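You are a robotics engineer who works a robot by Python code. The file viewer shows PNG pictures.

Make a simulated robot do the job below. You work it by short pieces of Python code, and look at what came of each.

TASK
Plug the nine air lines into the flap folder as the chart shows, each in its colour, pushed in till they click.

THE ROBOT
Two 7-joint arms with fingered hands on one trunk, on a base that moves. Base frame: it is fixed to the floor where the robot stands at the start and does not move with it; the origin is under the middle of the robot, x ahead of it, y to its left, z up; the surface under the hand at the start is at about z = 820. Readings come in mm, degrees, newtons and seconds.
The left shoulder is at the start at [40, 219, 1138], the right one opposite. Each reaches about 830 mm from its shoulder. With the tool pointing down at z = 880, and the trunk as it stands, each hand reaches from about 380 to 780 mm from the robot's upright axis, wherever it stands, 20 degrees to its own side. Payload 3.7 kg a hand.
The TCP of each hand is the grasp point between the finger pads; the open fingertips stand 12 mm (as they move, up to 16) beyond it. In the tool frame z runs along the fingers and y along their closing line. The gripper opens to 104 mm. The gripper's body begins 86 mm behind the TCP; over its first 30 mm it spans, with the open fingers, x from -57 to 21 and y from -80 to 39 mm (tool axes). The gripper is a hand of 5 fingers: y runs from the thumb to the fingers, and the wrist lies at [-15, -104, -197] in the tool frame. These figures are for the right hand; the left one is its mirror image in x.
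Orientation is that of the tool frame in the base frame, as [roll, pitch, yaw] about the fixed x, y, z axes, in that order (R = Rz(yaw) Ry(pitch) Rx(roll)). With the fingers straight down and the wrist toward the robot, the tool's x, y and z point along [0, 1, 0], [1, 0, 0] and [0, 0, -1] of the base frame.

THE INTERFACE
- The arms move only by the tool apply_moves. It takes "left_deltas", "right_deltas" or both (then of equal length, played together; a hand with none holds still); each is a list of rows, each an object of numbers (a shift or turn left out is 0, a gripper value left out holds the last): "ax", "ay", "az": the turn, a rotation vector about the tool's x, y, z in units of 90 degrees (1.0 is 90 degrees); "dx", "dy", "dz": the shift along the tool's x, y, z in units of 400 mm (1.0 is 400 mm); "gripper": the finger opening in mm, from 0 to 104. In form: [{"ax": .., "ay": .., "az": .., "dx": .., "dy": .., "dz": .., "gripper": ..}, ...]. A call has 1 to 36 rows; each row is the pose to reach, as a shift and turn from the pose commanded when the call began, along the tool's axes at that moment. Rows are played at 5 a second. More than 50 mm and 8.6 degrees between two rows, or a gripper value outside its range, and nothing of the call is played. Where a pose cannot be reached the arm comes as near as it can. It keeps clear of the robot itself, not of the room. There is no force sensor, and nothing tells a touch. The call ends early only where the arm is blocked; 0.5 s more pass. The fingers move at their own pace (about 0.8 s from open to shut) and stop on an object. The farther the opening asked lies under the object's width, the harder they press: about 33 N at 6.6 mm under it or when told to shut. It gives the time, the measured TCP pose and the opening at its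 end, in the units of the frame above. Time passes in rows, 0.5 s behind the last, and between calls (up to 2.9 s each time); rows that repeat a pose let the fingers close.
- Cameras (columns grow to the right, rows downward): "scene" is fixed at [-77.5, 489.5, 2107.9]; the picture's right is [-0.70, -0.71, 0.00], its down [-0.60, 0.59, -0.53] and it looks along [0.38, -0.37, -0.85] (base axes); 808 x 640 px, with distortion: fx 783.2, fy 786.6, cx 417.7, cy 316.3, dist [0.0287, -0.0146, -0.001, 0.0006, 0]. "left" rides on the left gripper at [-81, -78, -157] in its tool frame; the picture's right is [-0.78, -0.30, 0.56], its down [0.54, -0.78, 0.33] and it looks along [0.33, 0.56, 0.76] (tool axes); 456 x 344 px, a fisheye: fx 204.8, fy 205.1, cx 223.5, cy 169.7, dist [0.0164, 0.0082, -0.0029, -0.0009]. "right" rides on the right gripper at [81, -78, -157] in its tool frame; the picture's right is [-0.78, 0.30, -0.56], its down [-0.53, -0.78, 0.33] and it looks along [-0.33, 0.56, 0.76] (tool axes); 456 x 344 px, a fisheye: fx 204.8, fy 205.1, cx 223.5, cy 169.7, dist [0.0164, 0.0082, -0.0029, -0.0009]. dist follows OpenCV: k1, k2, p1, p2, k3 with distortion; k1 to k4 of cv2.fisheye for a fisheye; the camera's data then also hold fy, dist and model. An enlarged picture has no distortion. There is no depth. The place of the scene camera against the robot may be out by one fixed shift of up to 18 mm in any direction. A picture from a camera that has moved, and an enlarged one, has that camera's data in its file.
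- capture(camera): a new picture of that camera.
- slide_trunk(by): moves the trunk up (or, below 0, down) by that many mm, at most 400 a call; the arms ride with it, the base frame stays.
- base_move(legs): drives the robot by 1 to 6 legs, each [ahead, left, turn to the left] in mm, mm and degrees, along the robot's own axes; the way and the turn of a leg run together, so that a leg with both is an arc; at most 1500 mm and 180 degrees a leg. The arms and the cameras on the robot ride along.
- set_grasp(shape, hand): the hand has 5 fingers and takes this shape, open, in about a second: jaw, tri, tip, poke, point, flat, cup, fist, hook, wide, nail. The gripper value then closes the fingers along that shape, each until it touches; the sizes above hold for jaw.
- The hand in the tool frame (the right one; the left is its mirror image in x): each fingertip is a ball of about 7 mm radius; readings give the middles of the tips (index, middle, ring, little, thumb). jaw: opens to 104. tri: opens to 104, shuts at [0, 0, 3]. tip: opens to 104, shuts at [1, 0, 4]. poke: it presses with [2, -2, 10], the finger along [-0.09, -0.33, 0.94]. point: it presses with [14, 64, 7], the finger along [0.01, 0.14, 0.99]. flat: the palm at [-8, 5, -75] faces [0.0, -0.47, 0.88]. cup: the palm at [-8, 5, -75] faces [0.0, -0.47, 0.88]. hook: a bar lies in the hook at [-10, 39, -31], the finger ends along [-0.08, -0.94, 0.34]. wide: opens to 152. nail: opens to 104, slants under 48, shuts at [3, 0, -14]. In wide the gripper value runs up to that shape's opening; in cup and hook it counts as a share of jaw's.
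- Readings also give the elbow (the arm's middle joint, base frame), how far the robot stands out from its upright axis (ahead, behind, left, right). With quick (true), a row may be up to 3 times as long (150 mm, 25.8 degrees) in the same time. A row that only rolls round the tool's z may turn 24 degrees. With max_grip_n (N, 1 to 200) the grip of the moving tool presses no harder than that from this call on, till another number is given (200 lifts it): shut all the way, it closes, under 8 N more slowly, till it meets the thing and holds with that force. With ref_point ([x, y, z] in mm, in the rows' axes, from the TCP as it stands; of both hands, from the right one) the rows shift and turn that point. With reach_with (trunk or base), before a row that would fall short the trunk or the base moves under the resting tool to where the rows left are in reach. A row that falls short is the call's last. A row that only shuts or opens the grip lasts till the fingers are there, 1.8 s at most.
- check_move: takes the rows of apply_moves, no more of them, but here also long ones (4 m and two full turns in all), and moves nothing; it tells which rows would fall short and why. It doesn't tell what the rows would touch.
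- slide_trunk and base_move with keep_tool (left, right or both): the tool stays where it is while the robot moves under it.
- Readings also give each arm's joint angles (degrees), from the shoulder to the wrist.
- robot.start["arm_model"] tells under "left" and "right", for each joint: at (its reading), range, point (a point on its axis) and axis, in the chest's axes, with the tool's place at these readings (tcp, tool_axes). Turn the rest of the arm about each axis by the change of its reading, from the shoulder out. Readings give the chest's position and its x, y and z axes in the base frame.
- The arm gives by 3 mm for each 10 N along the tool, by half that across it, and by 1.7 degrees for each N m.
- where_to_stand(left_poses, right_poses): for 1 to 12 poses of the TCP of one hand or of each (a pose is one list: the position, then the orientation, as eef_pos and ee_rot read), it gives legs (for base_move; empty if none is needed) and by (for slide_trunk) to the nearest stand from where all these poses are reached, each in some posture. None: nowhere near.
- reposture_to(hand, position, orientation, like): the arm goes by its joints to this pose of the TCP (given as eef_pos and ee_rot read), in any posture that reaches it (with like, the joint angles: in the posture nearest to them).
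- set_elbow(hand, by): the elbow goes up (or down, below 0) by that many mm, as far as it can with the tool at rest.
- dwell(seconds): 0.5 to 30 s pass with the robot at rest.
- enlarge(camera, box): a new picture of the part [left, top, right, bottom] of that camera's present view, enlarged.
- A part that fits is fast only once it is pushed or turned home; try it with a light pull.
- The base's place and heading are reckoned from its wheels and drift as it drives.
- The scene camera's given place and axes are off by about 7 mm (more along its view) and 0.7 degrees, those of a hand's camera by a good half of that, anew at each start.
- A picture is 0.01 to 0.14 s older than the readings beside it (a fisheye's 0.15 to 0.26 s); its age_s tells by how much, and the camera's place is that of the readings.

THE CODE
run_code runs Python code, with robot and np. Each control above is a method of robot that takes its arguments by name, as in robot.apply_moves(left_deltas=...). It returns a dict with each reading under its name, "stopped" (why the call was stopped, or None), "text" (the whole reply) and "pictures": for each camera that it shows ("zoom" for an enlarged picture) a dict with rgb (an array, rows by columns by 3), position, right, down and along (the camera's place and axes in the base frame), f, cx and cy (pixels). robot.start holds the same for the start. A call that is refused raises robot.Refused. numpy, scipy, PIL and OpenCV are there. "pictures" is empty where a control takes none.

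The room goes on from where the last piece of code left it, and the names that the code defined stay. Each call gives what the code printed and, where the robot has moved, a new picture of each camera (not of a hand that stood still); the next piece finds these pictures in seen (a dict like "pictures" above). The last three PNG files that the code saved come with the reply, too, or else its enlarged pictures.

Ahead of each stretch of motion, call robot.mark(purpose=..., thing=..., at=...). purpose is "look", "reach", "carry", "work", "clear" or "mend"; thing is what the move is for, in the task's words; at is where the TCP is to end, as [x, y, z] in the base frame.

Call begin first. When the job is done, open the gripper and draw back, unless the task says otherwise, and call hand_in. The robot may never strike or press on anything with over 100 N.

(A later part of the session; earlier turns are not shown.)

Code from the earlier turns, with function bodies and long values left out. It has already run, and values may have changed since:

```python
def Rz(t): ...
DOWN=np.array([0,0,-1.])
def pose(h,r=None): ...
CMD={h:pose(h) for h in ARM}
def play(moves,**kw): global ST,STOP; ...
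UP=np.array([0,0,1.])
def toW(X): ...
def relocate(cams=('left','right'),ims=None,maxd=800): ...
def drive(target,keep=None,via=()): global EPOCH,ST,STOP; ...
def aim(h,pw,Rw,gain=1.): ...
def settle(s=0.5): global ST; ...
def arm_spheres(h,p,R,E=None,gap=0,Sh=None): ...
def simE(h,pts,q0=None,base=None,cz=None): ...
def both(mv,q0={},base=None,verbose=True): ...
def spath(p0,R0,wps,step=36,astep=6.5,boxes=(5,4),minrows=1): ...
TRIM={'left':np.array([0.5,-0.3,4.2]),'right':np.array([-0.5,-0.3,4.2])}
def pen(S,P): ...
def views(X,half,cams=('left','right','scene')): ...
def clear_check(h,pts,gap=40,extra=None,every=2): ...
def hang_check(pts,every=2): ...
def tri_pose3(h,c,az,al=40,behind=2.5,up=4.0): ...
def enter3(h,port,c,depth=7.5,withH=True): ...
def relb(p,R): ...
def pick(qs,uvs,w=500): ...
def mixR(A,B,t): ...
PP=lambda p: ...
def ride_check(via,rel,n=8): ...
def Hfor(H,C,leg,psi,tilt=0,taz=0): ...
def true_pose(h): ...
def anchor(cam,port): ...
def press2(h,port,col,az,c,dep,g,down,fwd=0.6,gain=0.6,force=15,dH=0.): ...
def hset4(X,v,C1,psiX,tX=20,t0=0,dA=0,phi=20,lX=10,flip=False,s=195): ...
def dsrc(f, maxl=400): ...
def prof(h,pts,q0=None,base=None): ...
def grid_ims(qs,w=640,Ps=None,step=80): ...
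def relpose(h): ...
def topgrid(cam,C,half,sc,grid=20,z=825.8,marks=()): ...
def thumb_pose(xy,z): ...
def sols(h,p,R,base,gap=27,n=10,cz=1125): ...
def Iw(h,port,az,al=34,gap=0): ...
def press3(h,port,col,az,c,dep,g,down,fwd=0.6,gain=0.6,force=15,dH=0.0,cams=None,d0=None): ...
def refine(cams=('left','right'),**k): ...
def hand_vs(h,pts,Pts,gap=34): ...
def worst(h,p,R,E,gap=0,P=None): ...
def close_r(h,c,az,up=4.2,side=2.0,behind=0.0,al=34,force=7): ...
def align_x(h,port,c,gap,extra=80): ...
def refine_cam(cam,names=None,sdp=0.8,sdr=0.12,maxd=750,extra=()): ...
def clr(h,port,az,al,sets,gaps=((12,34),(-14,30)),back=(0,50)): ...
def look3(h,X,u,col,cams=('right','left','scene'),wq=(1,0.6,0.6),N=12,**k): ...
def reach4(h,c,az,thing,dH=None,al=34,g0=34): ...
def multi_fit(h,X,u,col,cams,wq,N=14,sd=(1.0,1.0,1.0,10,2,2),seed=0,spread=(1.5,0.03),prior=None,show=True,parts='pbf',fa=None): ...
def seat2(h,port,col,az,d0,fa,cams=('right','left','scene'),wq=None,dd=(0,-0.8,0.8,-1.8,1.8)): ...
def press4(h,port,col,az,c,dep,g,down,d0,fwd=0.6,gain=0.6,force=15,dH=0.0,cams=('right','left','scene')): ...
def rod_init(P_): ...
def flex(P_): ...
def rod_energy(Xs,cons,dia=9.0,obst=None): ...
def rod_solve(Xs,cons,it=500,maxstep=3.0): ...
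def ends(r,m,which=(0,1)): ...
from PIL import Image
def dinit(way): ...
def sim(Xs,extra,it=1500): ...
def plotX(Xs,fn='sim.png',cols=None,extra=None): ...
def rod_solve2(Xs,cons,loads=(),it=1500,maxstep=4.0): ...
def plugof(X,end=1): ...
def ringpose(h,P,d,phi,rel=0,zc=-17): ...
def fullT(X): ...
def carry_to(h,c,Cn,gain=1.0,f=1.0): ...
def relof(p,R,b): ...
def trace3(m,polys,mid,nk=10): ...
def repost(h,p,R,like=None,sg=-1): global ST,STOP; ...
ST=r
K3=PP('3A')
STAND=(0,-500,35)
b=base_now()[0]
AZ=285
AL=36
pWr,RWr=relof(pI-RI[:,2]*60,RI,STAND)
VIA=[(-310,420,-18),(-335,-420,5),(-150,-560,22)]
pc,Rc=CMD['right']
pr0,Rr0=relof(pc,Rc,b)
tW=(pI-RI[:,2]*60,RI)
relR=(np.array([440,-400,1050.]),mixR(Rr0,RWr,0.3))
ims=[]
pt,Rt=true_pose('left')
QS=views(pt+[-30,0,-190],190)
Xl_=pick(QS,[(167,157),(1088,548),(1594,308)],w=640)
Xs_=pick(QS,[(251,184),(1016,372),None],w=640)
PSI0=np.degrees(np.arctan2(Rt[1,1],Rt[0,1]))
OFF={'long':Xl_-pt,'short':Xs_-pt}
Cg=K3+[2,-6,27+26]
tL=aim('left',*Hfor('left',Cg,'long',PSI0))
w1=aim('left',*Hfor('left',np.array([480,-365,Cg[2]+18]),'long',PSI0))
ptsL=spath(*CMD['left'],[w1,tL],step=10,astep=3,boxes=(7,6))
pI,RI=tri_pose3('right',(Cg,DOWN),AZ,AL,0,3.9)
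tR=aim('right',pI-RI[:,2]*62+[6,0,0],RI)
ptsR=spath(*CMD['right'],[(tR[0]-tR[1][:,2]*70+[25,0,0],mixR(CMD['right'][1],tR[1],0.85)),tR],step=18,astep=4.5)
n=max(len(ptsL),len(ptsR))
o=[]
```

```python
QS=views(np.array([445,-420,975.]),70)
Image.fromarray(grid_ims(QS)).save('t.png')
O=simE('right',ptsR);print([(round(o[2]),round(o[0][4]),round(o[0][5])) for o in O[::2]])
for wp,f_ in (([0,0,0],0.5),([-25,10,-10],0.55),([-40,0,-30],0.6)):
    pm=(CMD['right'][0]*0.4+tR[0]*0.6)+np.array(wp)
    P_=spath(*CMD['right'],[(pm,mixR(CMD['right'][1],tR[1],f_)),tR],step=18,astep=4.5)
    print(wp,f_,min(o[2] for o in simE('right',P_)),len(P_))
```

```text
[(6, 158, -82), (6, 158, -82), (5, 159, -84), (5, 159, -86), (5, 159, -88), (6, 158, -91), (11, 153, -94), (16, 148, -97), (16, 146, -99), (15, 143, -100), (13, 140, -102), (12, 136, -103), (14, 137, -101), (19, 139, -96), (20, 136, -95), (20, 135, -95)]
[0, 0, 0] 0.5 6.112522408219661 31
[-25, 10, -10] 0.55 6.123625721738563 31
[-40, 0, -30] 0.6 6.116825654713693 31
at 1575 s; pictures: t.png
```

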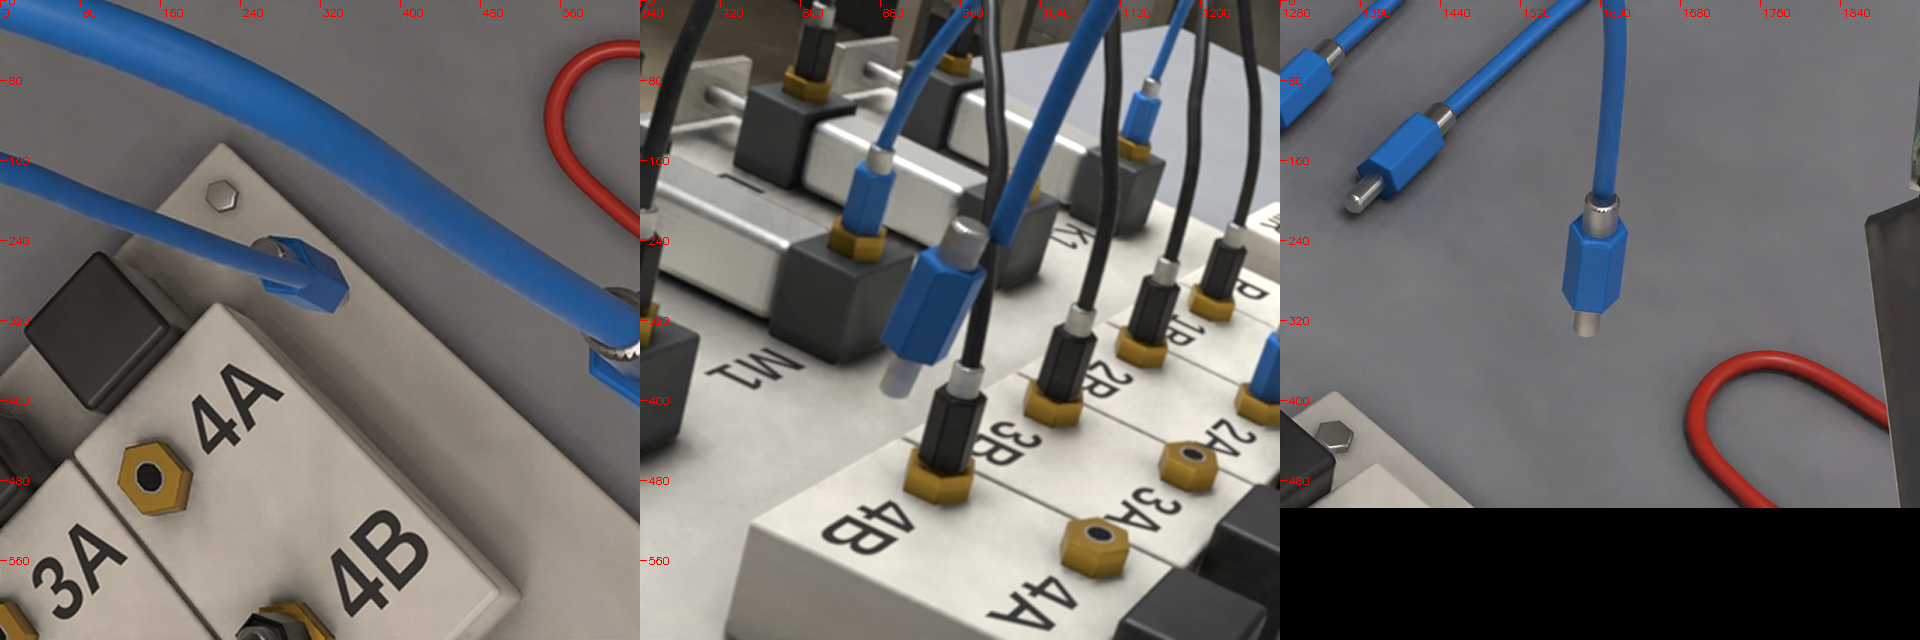

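```python
Xl_=pick(QS,[(305,273),(933,308),(1594,268)],w=640);Xt_=pick(QS,[None,(895,388),(1586,330)],w=640)
OFF['long']=Xl_-pt;uL=(Xt_-Xl_)/np.linalg.norm(Xt_-Xl_);print(OFF,uL)
tL=aim('left',*Hfor('left',Cg,'long',PSI0))
w1=aim('left',*Hfor('left',np.array([480,-365,Cg[2]+18]),'long',PSI0))
ptsL=spath(*CMD['left'],[w1,tL],step=9,astep=3,boxes=(7,6))
pm=(CMD['right'][0]*0.4+tR[0]*0.6)+np.array([10,-15,5])
ptsR=spath(*CMD['right'],[(pm,mixR(CMD['right'][1],tR[1],0.62)),tR],step=18,astep=4.5)
q=both({'left':ptsL,'right':ptsR});clear_check('right',ptsR,40)
robot.mark(purpose='carry',thing='blue plug to 3A',at=tL[0].tolist())
play({'left':(ptsL,None),'right':(ptsR,36)});settle(1.0)
refine(('left','right'))
QS=views(Cg,60)
Image.fromarray(grid_ims(QS)).save('t.png')
```

```text
picked [ 439.4 -422.7  975.3] [4.4 8.7 8. ]
picked [ 434.3 -419.2  951. ] [8.5 8.5]
{'long': array([  -4.44347359,   -9.84818754, -271.04839083]), 'short': array([ -94.77351875,  -38.20867187, -104.78407011])} [-0.20341831  0.1421176  -0.96872265]
left 30 rows; min margin 21 end 34 jump 1 q [116, 11, -81, 65, 110, -68, 0] elbow [ 106.  -96. 1267.]
right 31 rows; min margin 5 end 19 jump 11 q [70, 41, -58, 71, 132, -96, -146] elbow [ 445. -678. 1052.]
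  arms gap 145 at row 30 spheres [0, 19] end 145
right (tube, chart/knob, lowest): [(-303, 290, 1022), (-300, 288, 1021), (-290, 282, 1018), (-275, 272, 1014), (-257, 260, 1009), (-238, 248, 1004), (-218, 237, 1000), (-197, 222, 996), (-176, 202, 990), (-155, 181, 985), (-132, 162, 980), (-108, 144, 979), (-85, 132, 975), (-68, 126, 971), (-59, 125, 969), (-57, 125, 969)]
t 1584.3 stopped None
left [ 461.9 -270.1 1205.5] err [-0.7  0.2  0.6] [-0.2 -0.1  0. ] gap 0.1 tips [-5.3, -14.1, -4.2] [6.2, 11.4, -5.0] q [109, 9, -67, 65, 97, -76, 2] elbow [118.9, -98.6, 1234.0] cz 1126.0
right [ 476.7 -330.   978.6] err [-1.5 -1.4  0.3] [ 0.1 -0.1  0. ] gap 33.9 tips [8.7, 24.7, 6.0] [-0.4, -25.5, 3.3] q [69, 40, -55, 71, 130, -97, -145] elbow [441.6, -678.2, 1045.1] cz 1126.0
left fix [ 0.37 -1.43 -0.72 -0.11 -0.01  0.45] ['AIR', '3A', '4A', '2B', '2A', '1B', '1A'] worst 0.18
right fix [-3.11  4.62  1.22  0.   -0.04  0.54] ['3A', '4A', '4B', '3B', 'N1', '1A', 'M1'] worst 0.26
at 1585 s; pictures: scene, right, left, t.png
```

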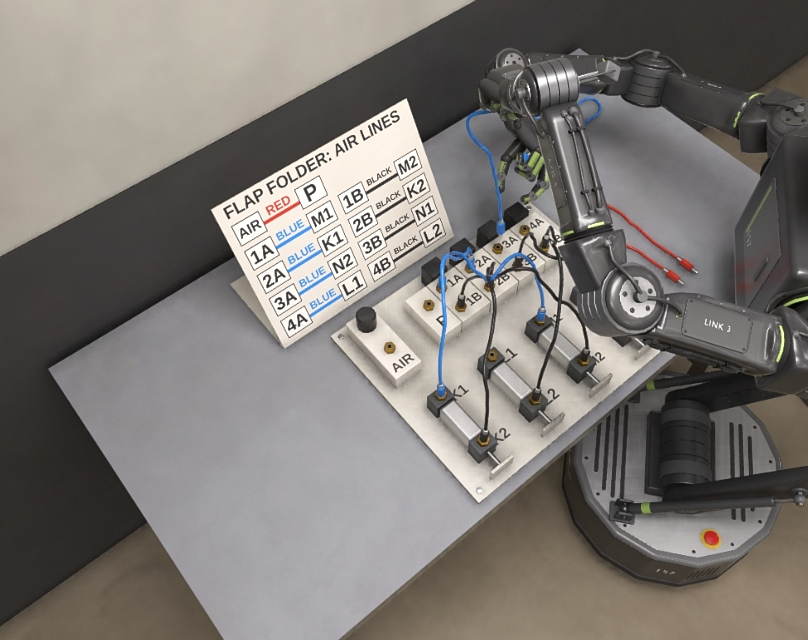

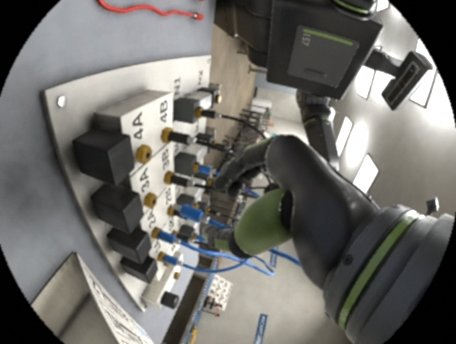

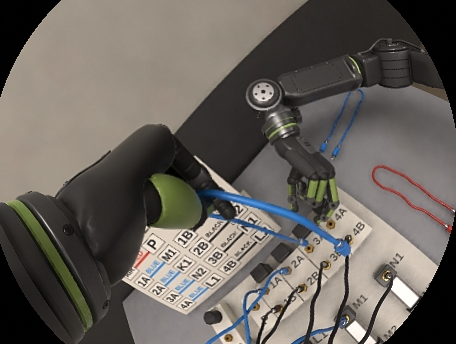

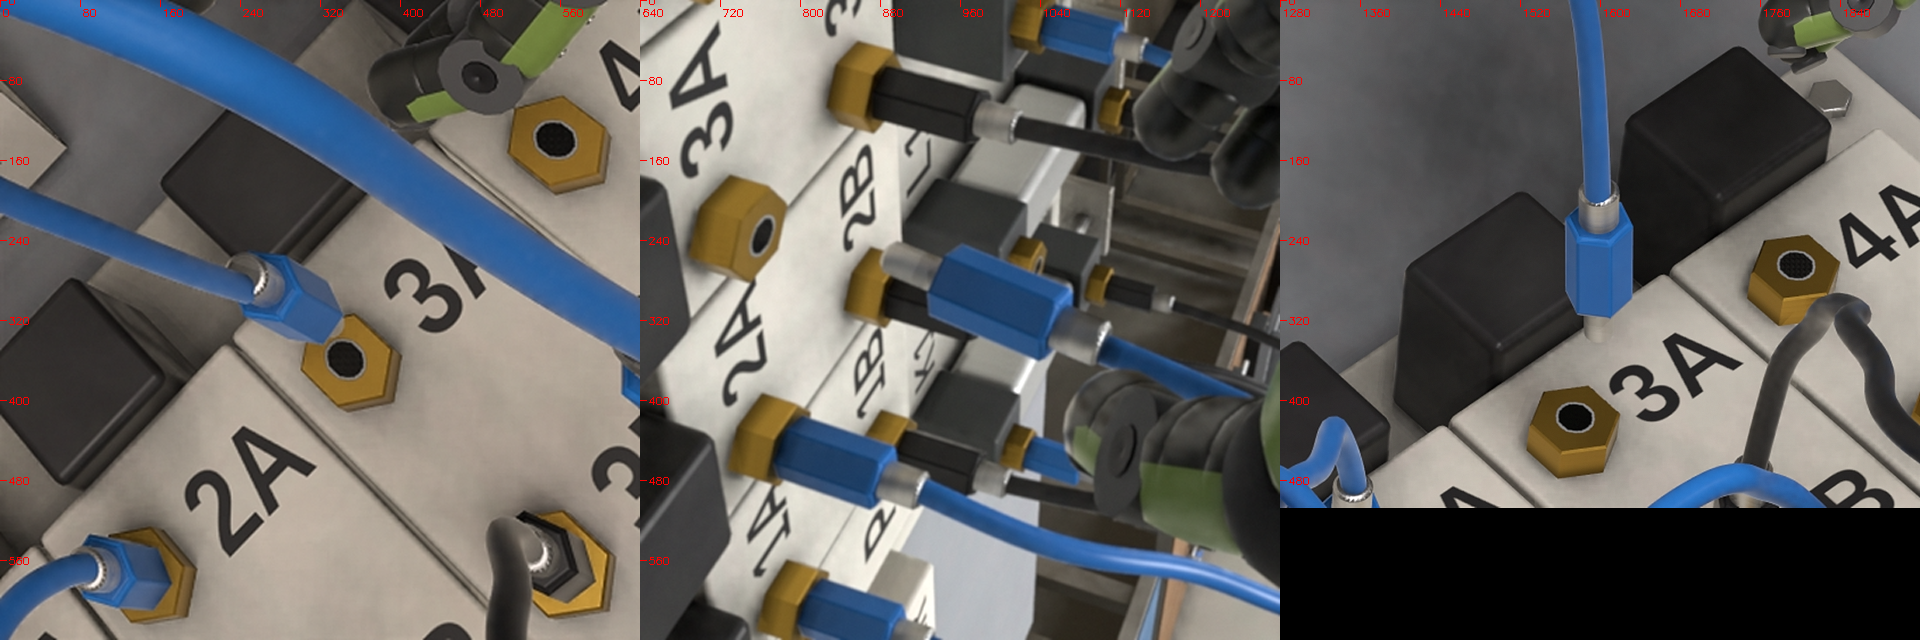

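```python
Xc=pick(QS,[(292,297),(1002,302),(1598,265)],w=640);Xt=pick(QS,[None,(886,258),(1596,338)],w=640)
u=(Xt-Xc)/np.linalg.norm(Xt-Xc);print(u.round(2))
c=look3('right',Xc,u,'blue',N=12,spread=(2.5,0.04))
```

```text
picked [ 476.5 -274.7  939.3] [1.7 1.  1.7]
picked [ 474.2 -273.9  912.9] [0.3 0.3]
[-0.09  0.03 -1.  ]
right fix [-3.16  4.88  1.23 -0.05 -0.07  0.57] ['3A', '4A', '4B', '3B', '2A', 'N1', '1A'] worst 0.09
left fix [ 0.41 -1.59 -0.95 -0.09 -0.02  0.46] ['AIR', '3A', '4A', 'M1', '2B', '2A', '1B'] worst 0.22
0.899 [ 477.4 -275.6  940.4] [-0.089 -0.04  -0.995] 1
0.899 [ 477.4 -275.6  940.4] [-0.088 -0.039 -0.995] 1
0.899 [ 477.4 -275.7  940.4] [-0.089 -0.04  -0.995] 1
0.899 [ 477.4 -275.6  940.4] [-0.088 -0.04  -0.995] 1
axis ahead of the grip 49.6, sideways 1.2, grip above centre 37.7, alpha 34.9 beta 5.6 | tips (up,fwd,side) [[26.7, -53.4, 22.8], [42.3, -44.4, 24.8], [40.6, -50.4, -26.3]]
3A tip: forward -5.28 sideways 1.94 height 29.42 | lean forward -0.9 sideways 5.5
at 1585 s; pictures: t.png
```

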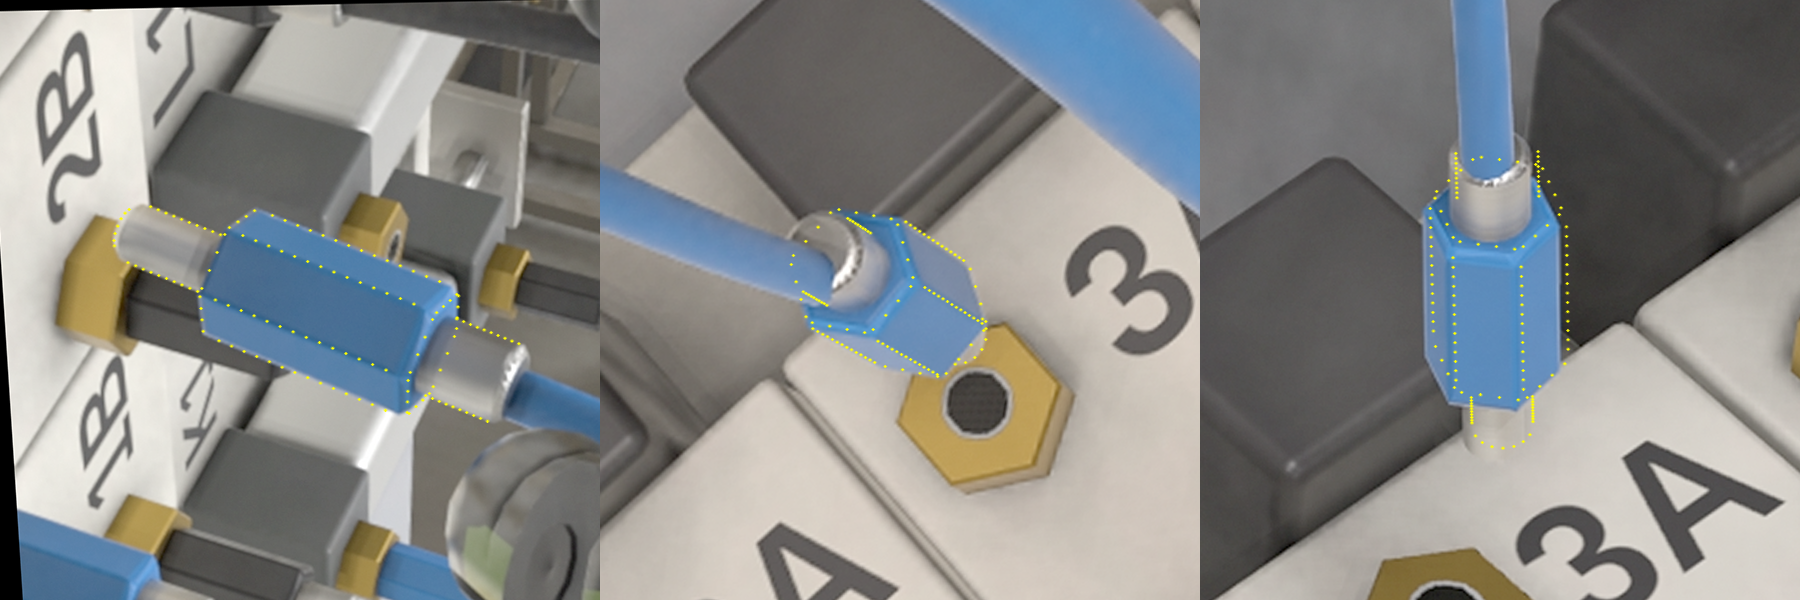

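```python
AZ=281
cn=reach4('right',c,AZ,'blue plug for 3A',dH=np.array([0.5,3,-12.]),al=AL,g0=34)
c=look3('right',cn[0],cn[1],'blue',N=8,fa=1)
```

```text
t 1587.5 stopped None
right [ 459.1 -280.   932. ] err [-2.1 -0.6 -0.1] [0.  0.1 0.1] gap 27.3 tips [9.5, 20.7, 3.5] [1.2, -22.1, 2.6] q [66, 34, -59, 68, 129, -90, -142] elbow [436.8, -647.4, 1024.9] cz 1125.3
left [ 463.6 -265.5 1192.9] err [0.5 1.8 0. ] [-0.2 -0.1  0. ] gap 0.1 tips [-5.0, -13.4, -2.9] [6.2, 11.4, -5.0] q [107, 10, -67, 67, 96, -76, 2] elbow [118.3, -92.6, 1229.5] cz 1125.3
right fix [-2.42  4.91  1.09  0.05 -0.11  0.62] ['3A', '4A', '4B', '3B', 'N1', '1A', 'M1'] worst 0.28
left fix [-0.35 -2.18 -0.53 -0.11  0.08  0.56] ['AIR', '2B', '2A', '1B', '1A', 'P'] worst 0.17
0.889 [ 479.  -271.4  925.3] [-0.083 -0.051 -0.995] 6
0.889 [ 479.  -271.4  925.3] [-0.083 -0.05  -0.995] 6
0.889 [ 479.  -271.4  925.3] [-0.084 -0.05  -0.995] 7
0.889 [ 479.  -271.4  925.3] [-0.083 -0.051 -0.995] 6
axis ahead of the grip 5.5, sideways 0.4, grip above centre 5.0, alpha 35.6 beta -0.4 | tips (up,fwd,side) [[-2.6, -11.9, 20.7], [12.0, -1.2, 20.4], [4.4, -7.8, -22.2]]
3A tip: forward -1.83 sideways -0.95 height 14.35 | lean forward -2.0 sideways 5.2
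at 1589 s; pictures: scene, right, left, t.png
```

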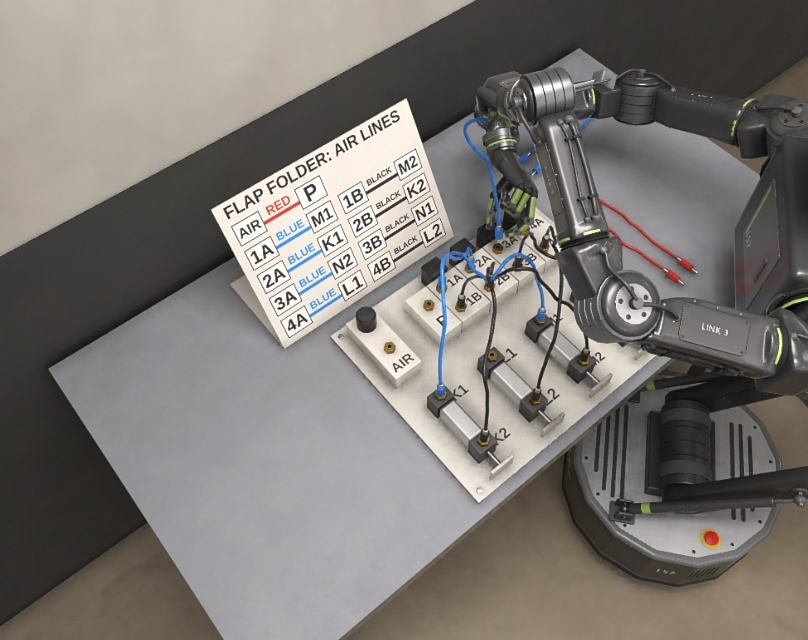

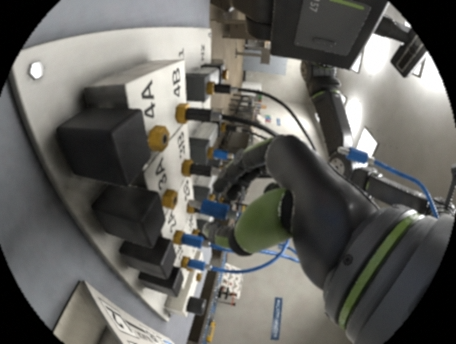

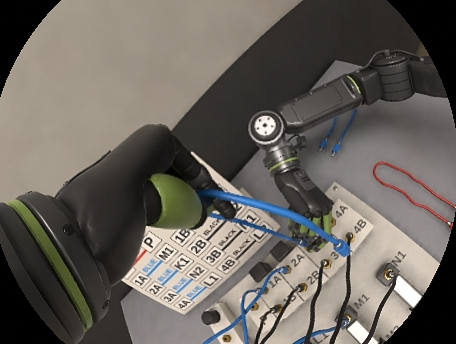

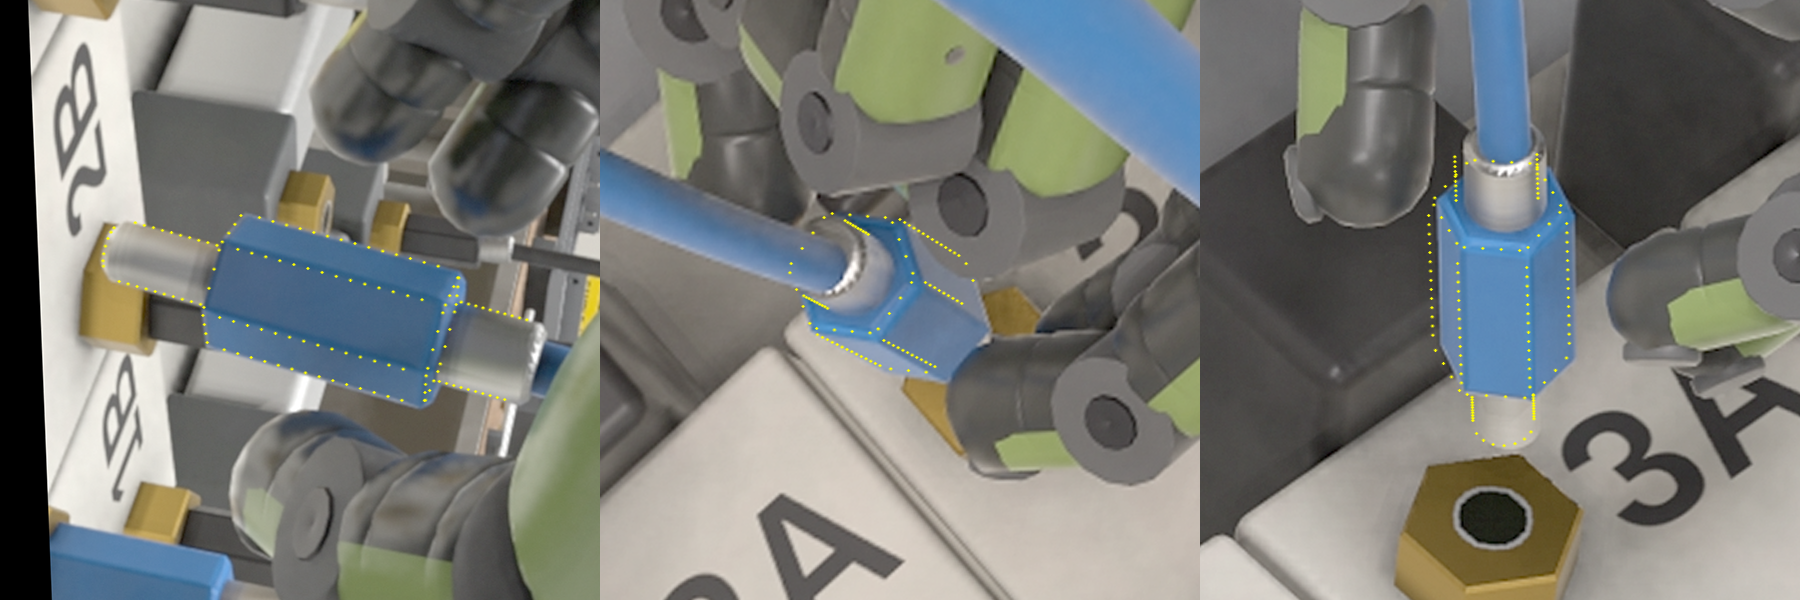

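```python
c1=c
c=look3('right',c[0],c[1],'blue',N=6,fa=6)
cm=((c[0]+c1[0])/2 if np.linalg.norm(c[0]-c1[0])<3 else c[0],)+tuple(c[1:])
close_r('right',cm,AZ,up=3.8,side=1.5,behind=-0.8,al=AL,force=7)
c=look3('right',cm[0],cm[1],'blue',N=8,fa=10)
```

```text
right fix [-2.31  4.78  1.16  0.03 -0.15  0.61] ['3A', '4A', '4B', '3B', '2A', 'N1', '1A'] worst 0.12
left fix [-0.65 -2.3  -0.66 -0.09  0.05  0.55] ['AIR', '4B', 'M1', '2B', '2A', '1B', '1A'] worst 0.14
1.016 [ 477.7 -271.2  927.3] [-0.1   -0.02  -0.995] 0
1.015 [ 477.7 -271.2  927.3] [-0.101 -0.019 -0.995] 0
1.015 [ 477.7 -271.2  927.3] [-0.099 -0.021 -0.995] 0
1.015 [ 477.7 -271.2  927.3] [-0.101 -0.019 -0.995] 0
axis ahead of the grip 1.5, sideways -1.6, grip above centre 4.0, alpha 37.6 beta 0.4 | tips (up,fwd,side) [[-3.7, -8.1, 22.5], [10.5, 3.1, 22.4], [3.8, -3.8, -20.2]]
3A tip: forward -0.47 sideways 0.64 height 16.33 | lean forward -0.0 sideways 5.9
last shift [ 0.3  2.1 -1.2]
t 1589.8 stopped None
right [ 460.7 -279.2  931.9] err [-0.8 -1.9  0.9] [0.  0.1 0.1] gap 8.7 tips [8.6, 10.1, 3.8] [0.0, -13.2, 3.1] q [66, 34, -59, 67, 129, -90, -142] elbow [438.3, -645.4, 1026.7] cz 1125.3
right fix [-2.27  4.53  1.93 -0.03 -0.13  0.42] ['3A', '4A', '4B', '3B', '2A', '2B', 'N1'] worst 0.18
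left fix [-0.83 -2.22 -0.38 -0.12  0.02  0.56] ['AIR', '4A', '2B', '2A', '1B', '1A', 'P'] worst 0.14
0.969 [ 478.3 -274.6  927.6] [-0.006  0.062 -0.998] 55
0.968 [ 478.3 -274.6  927.6] [-0.006  0.062 -0.998] 55
0.968 [ 478.3 -274.6  927.6] [-0.006  0.062 -0.998] 56
0.968 [ 478.3 -274.6  927.6] [-0.006  0.062 -0.998] 56
axis ahead of the grip -3.3, sideways -0.6, grip above centre 2.4, alpha 41.3 beta -5.7 | tips (up,fwd,side) [[-4.0, -2.8, 11.8], [9.6, 7.9, 9.9], [2.3, 3.3, -12.2]]
3A tip: forward -2.25 sideways -2.19 height 16.50 | lean forward 3.6 sideways -0.3
at 1591 s; pictures: scene, right, t.png
```

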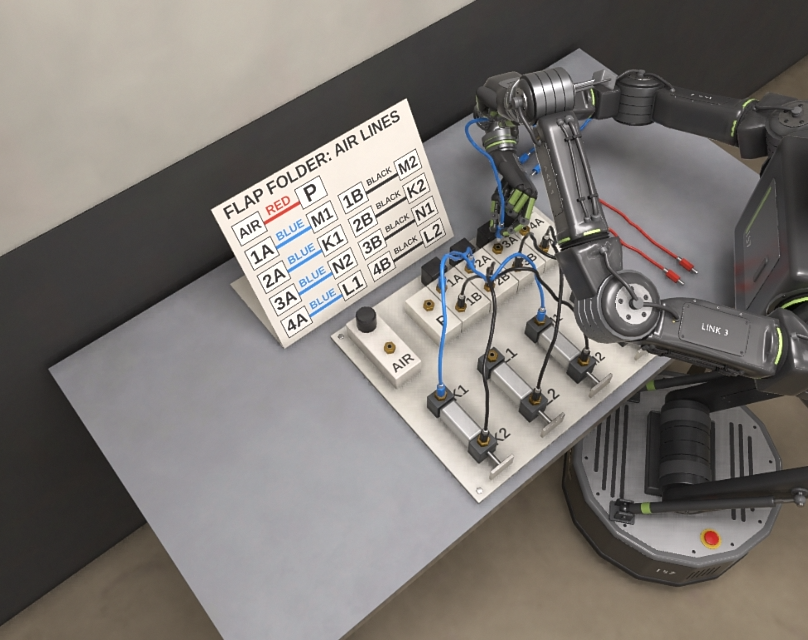

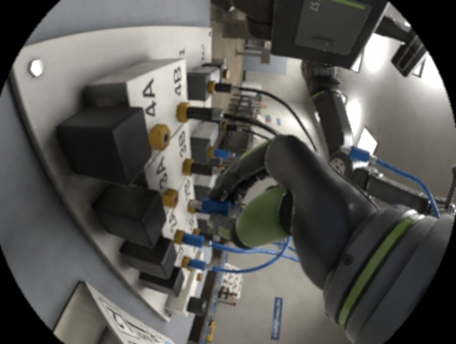

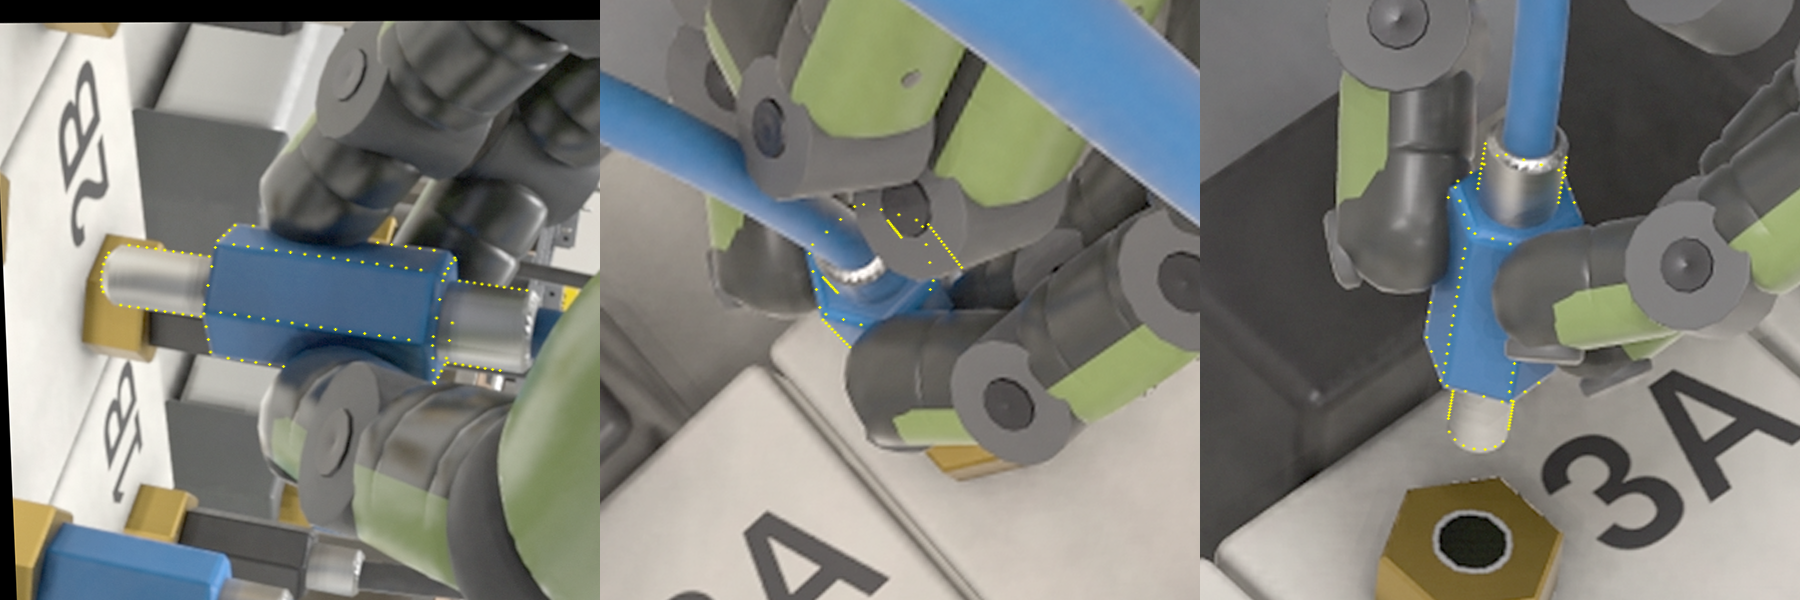

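```python
cn=align_x('right','3A',c,3.2,extra=30)
c=look3('right',cn[0],cn[1],'blue',N=8,fa=55)
```

```text
t 1591.8 stopped None
right [ 456.8 -273.6  917.1] err [-2.  -0.1 -0.6] [-0.   0.3  0.1] gap 6.8 tips [9.2, 10.2, 4.5] [-0.6, -11.8, 3.2] q [67, 32, -60, 66, 127, -90, -140] elbow [437.6, -636.0, 1023.1] cz 1125.3
left [ 461.2 -260.8 1180.1] err [ 1.1 -0.3  0.4] [-0.2 -0.1  0. ] gap 0.1 tips [-5.5, -14.3, -4.2] [6.2, 11.4, -5.0] q [106, 12, -67, 69, 96, -75, 2] elbow [116.1, -83.2, 1215.4] cz 1125.3
right fix [-2.81  5.03  1.3  -0.07 -0.05  0.53] ['3A', '4A', '4B', '3B', '2A', 'N1', '1A'] worst 0.13
left fix [ 0.14 -1.57 -0.49 -0.11 -0.18  0.51] ['AIR', '4A', '2A', '1A', 'P'] worst 0.2
0.946 [ 475.3 -270.2  914.6] [ 0.007  0.03  -1.   ] 56
0.932 [ 475.4 -270.2  914.6] [ 0.01   0.029 -1.   ] 56
0.932 [ 475.4 -270.2  914.6] [ 0.01   0.029 -1.   ] 56
0.932 [ 475.4 -270.2  914.6] [ 0.01   0.029 -1.   ] 56
axis ahead of the grip -3.4, sideways -0.6, grip above centre 1.9, alpha 42.8 beta -6.5 | tips (up,fwd,side) [[-4.1, -2.9, 11.9], [10.0, 8.2, 10.1], [1.4, 2.8, -10.9]]
3A tip: forward 1.68 sideways -0.34 height 3.52 | lean forward 1.6 sideways -0.7
at 1593 s; pictures: scene, right, left, t.png
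```

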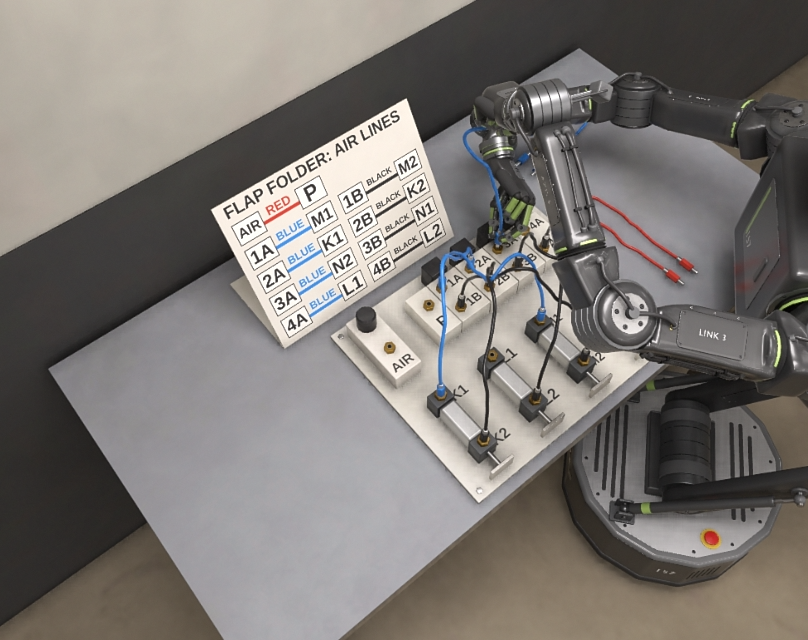

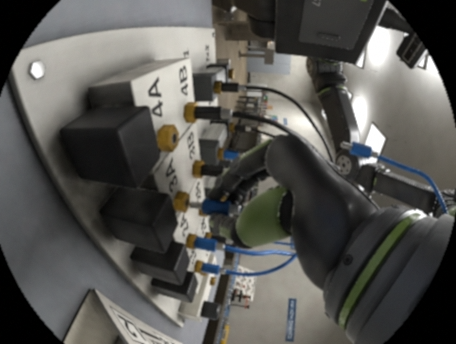

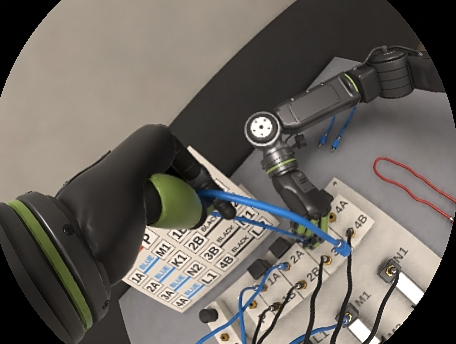

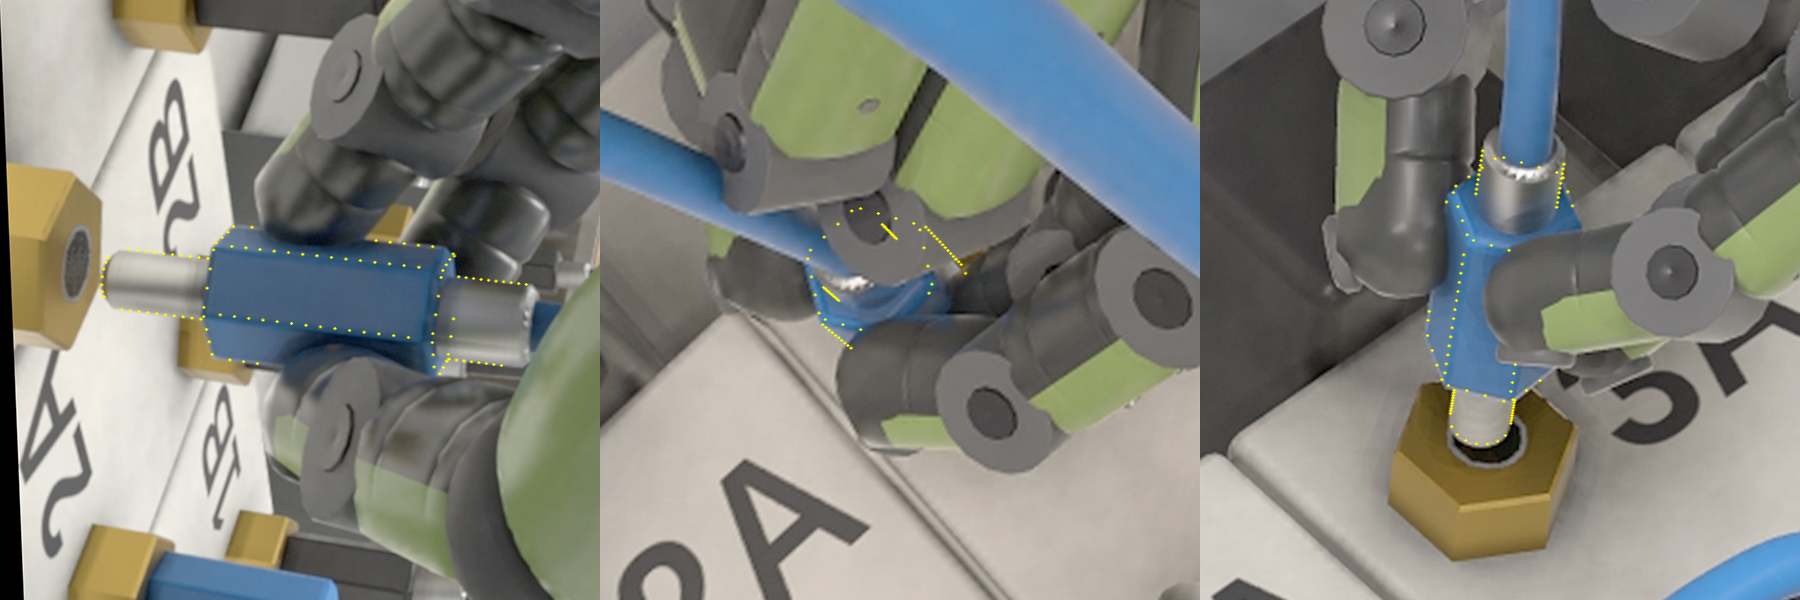

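```python
BE=pose('right')[0]-CMD['right'][0]
enter3('right','3A',c,depth=6.5)
settle(0.5)
c,dep,g=seat2('right','3A','blue',AZ,6.5,56)
```

```text
t 1594.0 stopped None
right [ 457.2 -275.   910.5] err [-1.8 -0.7  2.8] [0.1 0.2 0.1] gap 6.9 tips [9.2, 10.2, 4.5] [-0.6, -11.8, 3.2] q [66, 32, -60, 65, 127, -90, -141] elbow [436.7, -635.5, 1022.9] cz 1125.4
left [ 460.1 -260.3 1169.2] err [-0.2  1.  -0.5] [-0.1  0.   0.1] gap 0.1 tips [-4.9, -13.1, -2.3] [6.2, 11.4, -5.0] q [104, 12, -67, 71, 95, -74, 3] elbow [116.1, -79.1, 1211.4] cz 1125.4
right fix [-2.38  4.91  1.65 -0.01  0.04  0.52] ['4A', 'N1', '1A', 'N2', 'AIR'] worst 0.1
left fix [ 0.22 -1.33 -0.24 -0.05 -0.06  0.49] ['AIR', 'P', 'M1', '2B', '4A', '2A', '1A'] worst 0.12
3A depth 6.9 lean fwd 0.2 side 2.5 flat 2 score 0.78 | grip fwd -1.0 side -2.5 up 22.7 alt [(0.78, np.float64(6.9)), (0.78, np.float64(6.9)), (0.78, np.float64(6.9)), (0.78, np.float64(6.9)), (0.78, np.float64(6.9))]
lag [ 0.2 -0.6  3.5]
axis ahead of the grip 0.7, sideways 1.3, grip above centre 2.7, alpha 41.2 beta -3.4 | tips (up,fwd,side) [[-4.1, -6.9, 9.6], [10.4, 3.8, 8.6], [2.8, -1.4, -12.8]]
at 1595 s; pictures: scene, right, left, t.png
```

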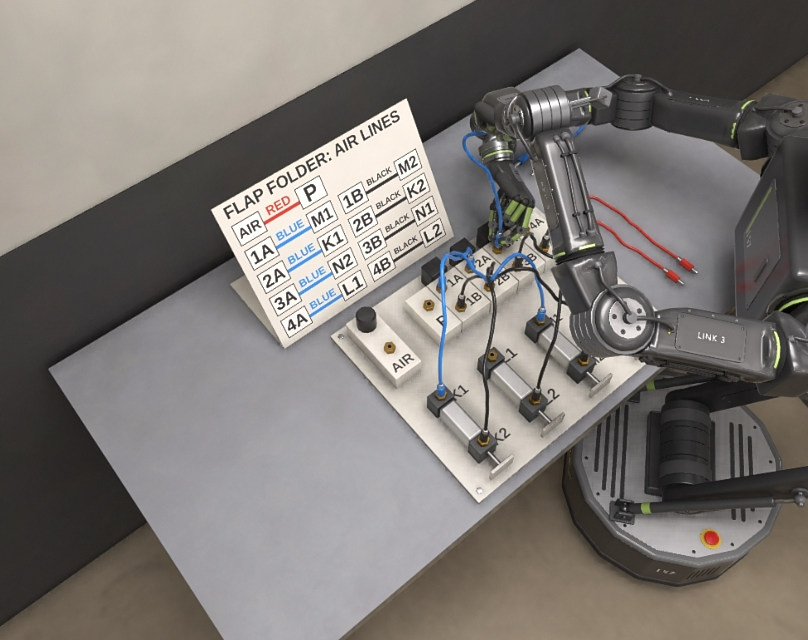

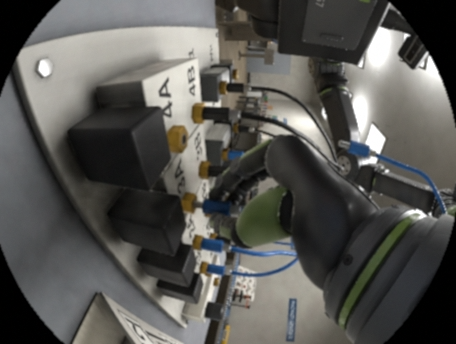

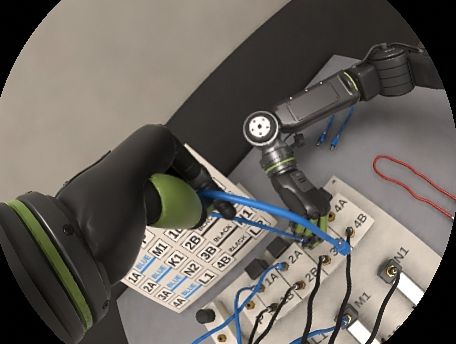

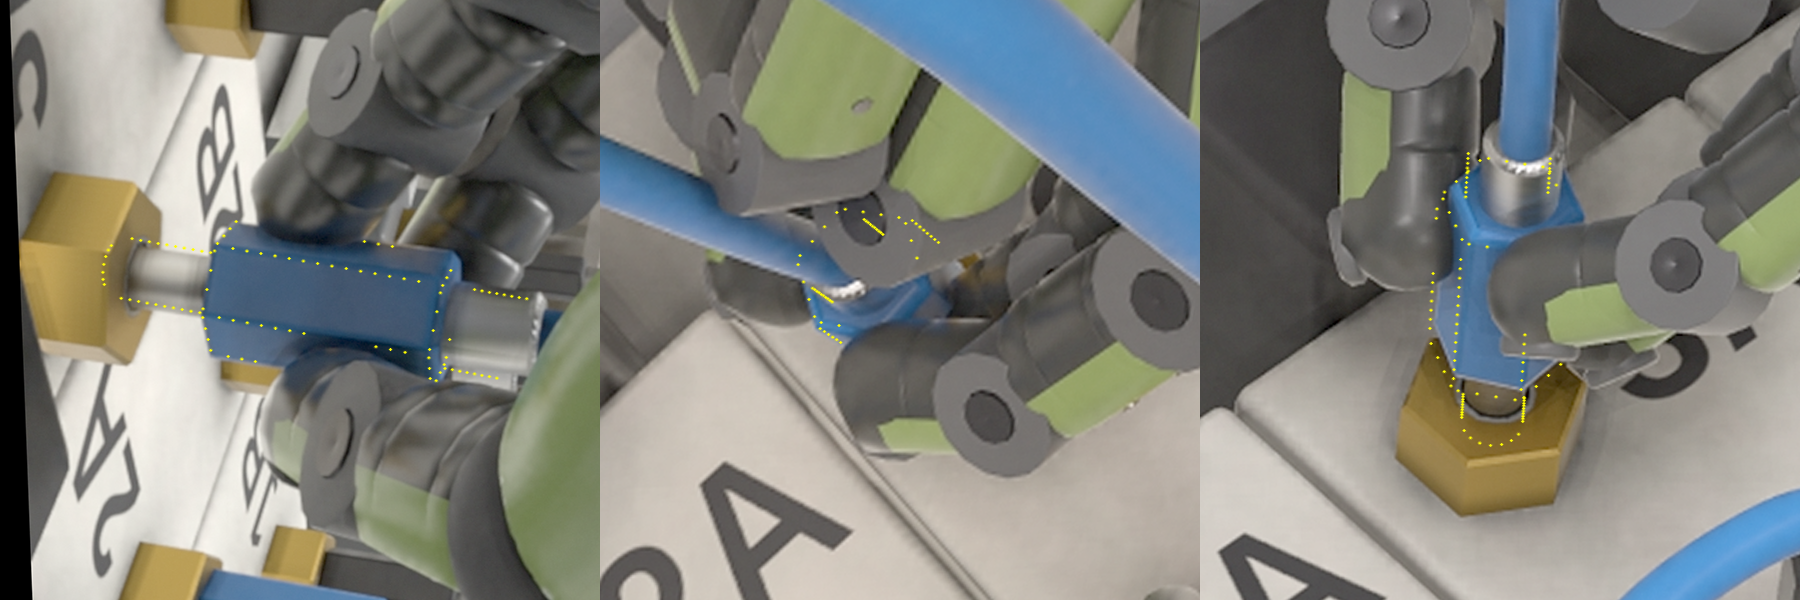

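```python
c=look3('right',K3+UP*23.3+[0,-1.2,0],DOWN,'blue',N=12,fa=56,spread=(1.2,0.05))
```

```text
right fix [-2.18  4.94  1.67 -0.05  0.05  0.53] ['4A', '4B', '3B', '2A', 'N1', '1A', 'M1'] worst 0.17
left fix [ 0.39 -1.55 -0.33 -0.02 -0.05  0.51] ['AIR', 'P', '2B', '4A', '2A', '1A'] worst 0.13
0.869 [ 475.7 -271.1  907.1] [-0.    -0.011 -1.   ] 56
0.869 [ 475.7 -271.1  907.1] [ 0.    -0.011 -1.   ] 56
0.869 [ 475.7 -271.1  907.1] [ 0.    -0.012 -1.   ] 56
0.869 [ 475.7 -271.1  907.1] [-0.001 -0.011 -1.   ] 56
axis ahead of the grip -3.5, sideways -0.5, grip above centre 1.4, alpha 40.5 beta -5.8 | tips (up,fwd,side) [[-5.1, -2.5, 11.8], [9.5, 8.0, 10.1], [0.9, 2.8, -11.0]]
3A tip: forward -0.32 sideways -0.11 height -3.97 | lean forward -0.6 sideways 0.1
at 1595 s; pictures: t.png
```

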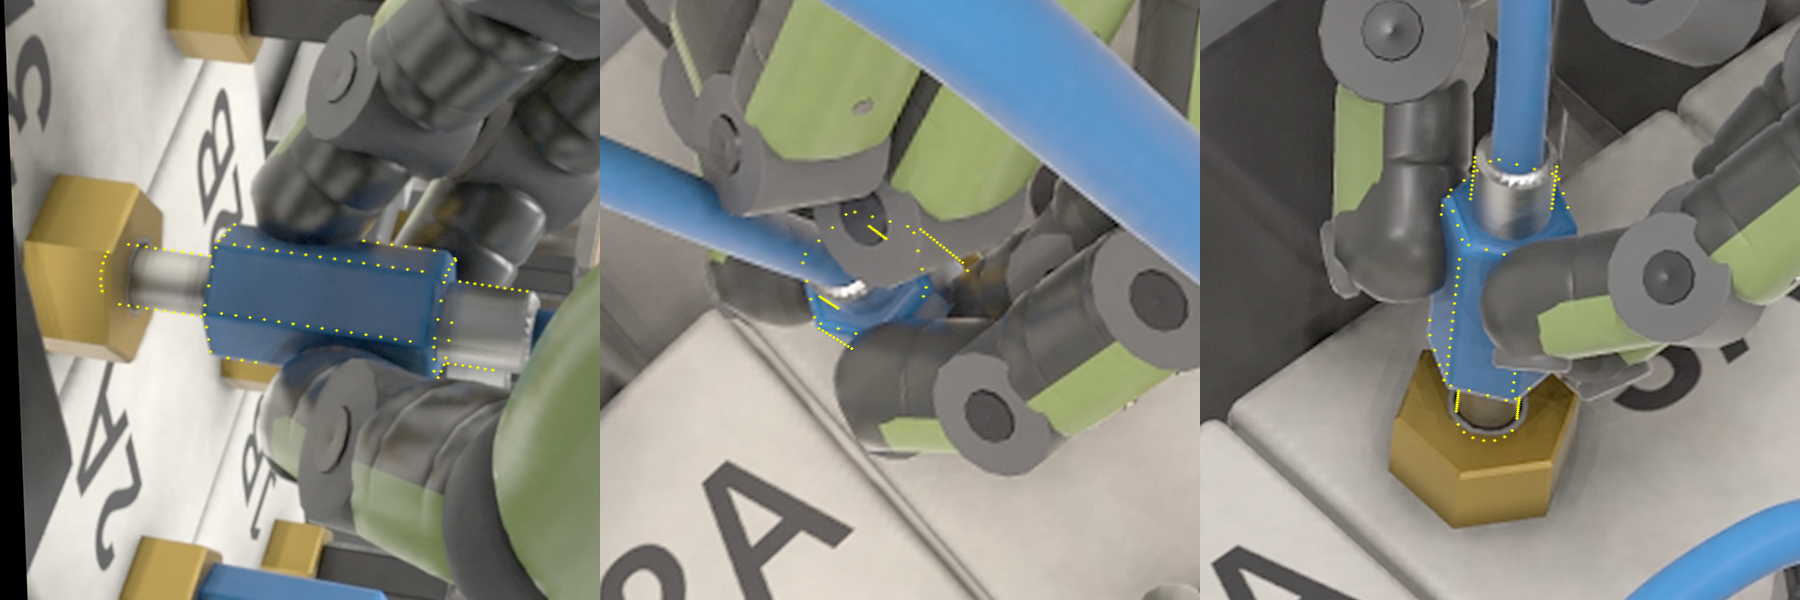

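```python
def gof(h,port):
    pt,Rt=true_pose(h);return pt+Rt@TRIM[h]-PP(port)
dep=4.0;g=gof('right','3A')
c,dep,g=press4('right','3A','blue',AZ,c,dep,g,down=7.5,d0=8.4,fwd=1.0,force=14,dH=8)
```

```text
nudge [-0.  -0.2  0. ] down 7.5
t 1596.1 stopped None
right [ 456.1 -273.4  906.1] err [-2.7  0.1  5.9] [0.1 0.2 0.1] gap 5.8 tips [9.5, 9.7, 5.5] [-1.3, -11.1, 2.8] q [66, 31, -60, 64, 127, -90, -142] elbow [438.1, -636.8, 1019.6] cz 1125.3
left [ 459.1 -260.5 1163.1] err [-1.2  0.8  1.4] [-0.3 -0.1  0. ] gap 0.1 tips [-3.8, -11.2, -2.0] [6.7, 7.6, -1.7] q [104, 13, -68, 72, 94, -73, 3] elbow [112.8, -79.9, 1202.5] cz 1125.3
right fix [-1.73  5.06  1.43  0.01 -0.04  0.54] ['4A', '4B', '3B', '2A', 'N1', '1A', 'M1'] worst 0.18
left fix [ 0.71 -1.98  0.22 -0.08 -0.1   0.5 ] ['AIR', 'P', '4A', '2A', '1A'] worst 0.11
3A depth 8.5 lean fwd -1.0 side -0.2 flat 54 score 0.93 | grip fwd 4.0 side 0.4 up 19.5 alt [(0.93, np.float64(8.5)), (0.93, np.float64(8.5)), (0.93, np.float64(8.5)), (0.93, np.float64(8.5)), (0.92, np.float64(8.5))]
lag [-0.8  0.4  6.6]
axis ahead of the grip -3.8, sideways -0.2, grip above centre 1.1, alpha 40.1 beta -6.2 | tips (up,fwd,side) [[-6.3, -1.6, 11.1], [8.8, 7.9, 8.5], [1.4, 3.3, -10.7]]
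at 1599 s; pictures: scene, right, left, t.png
```

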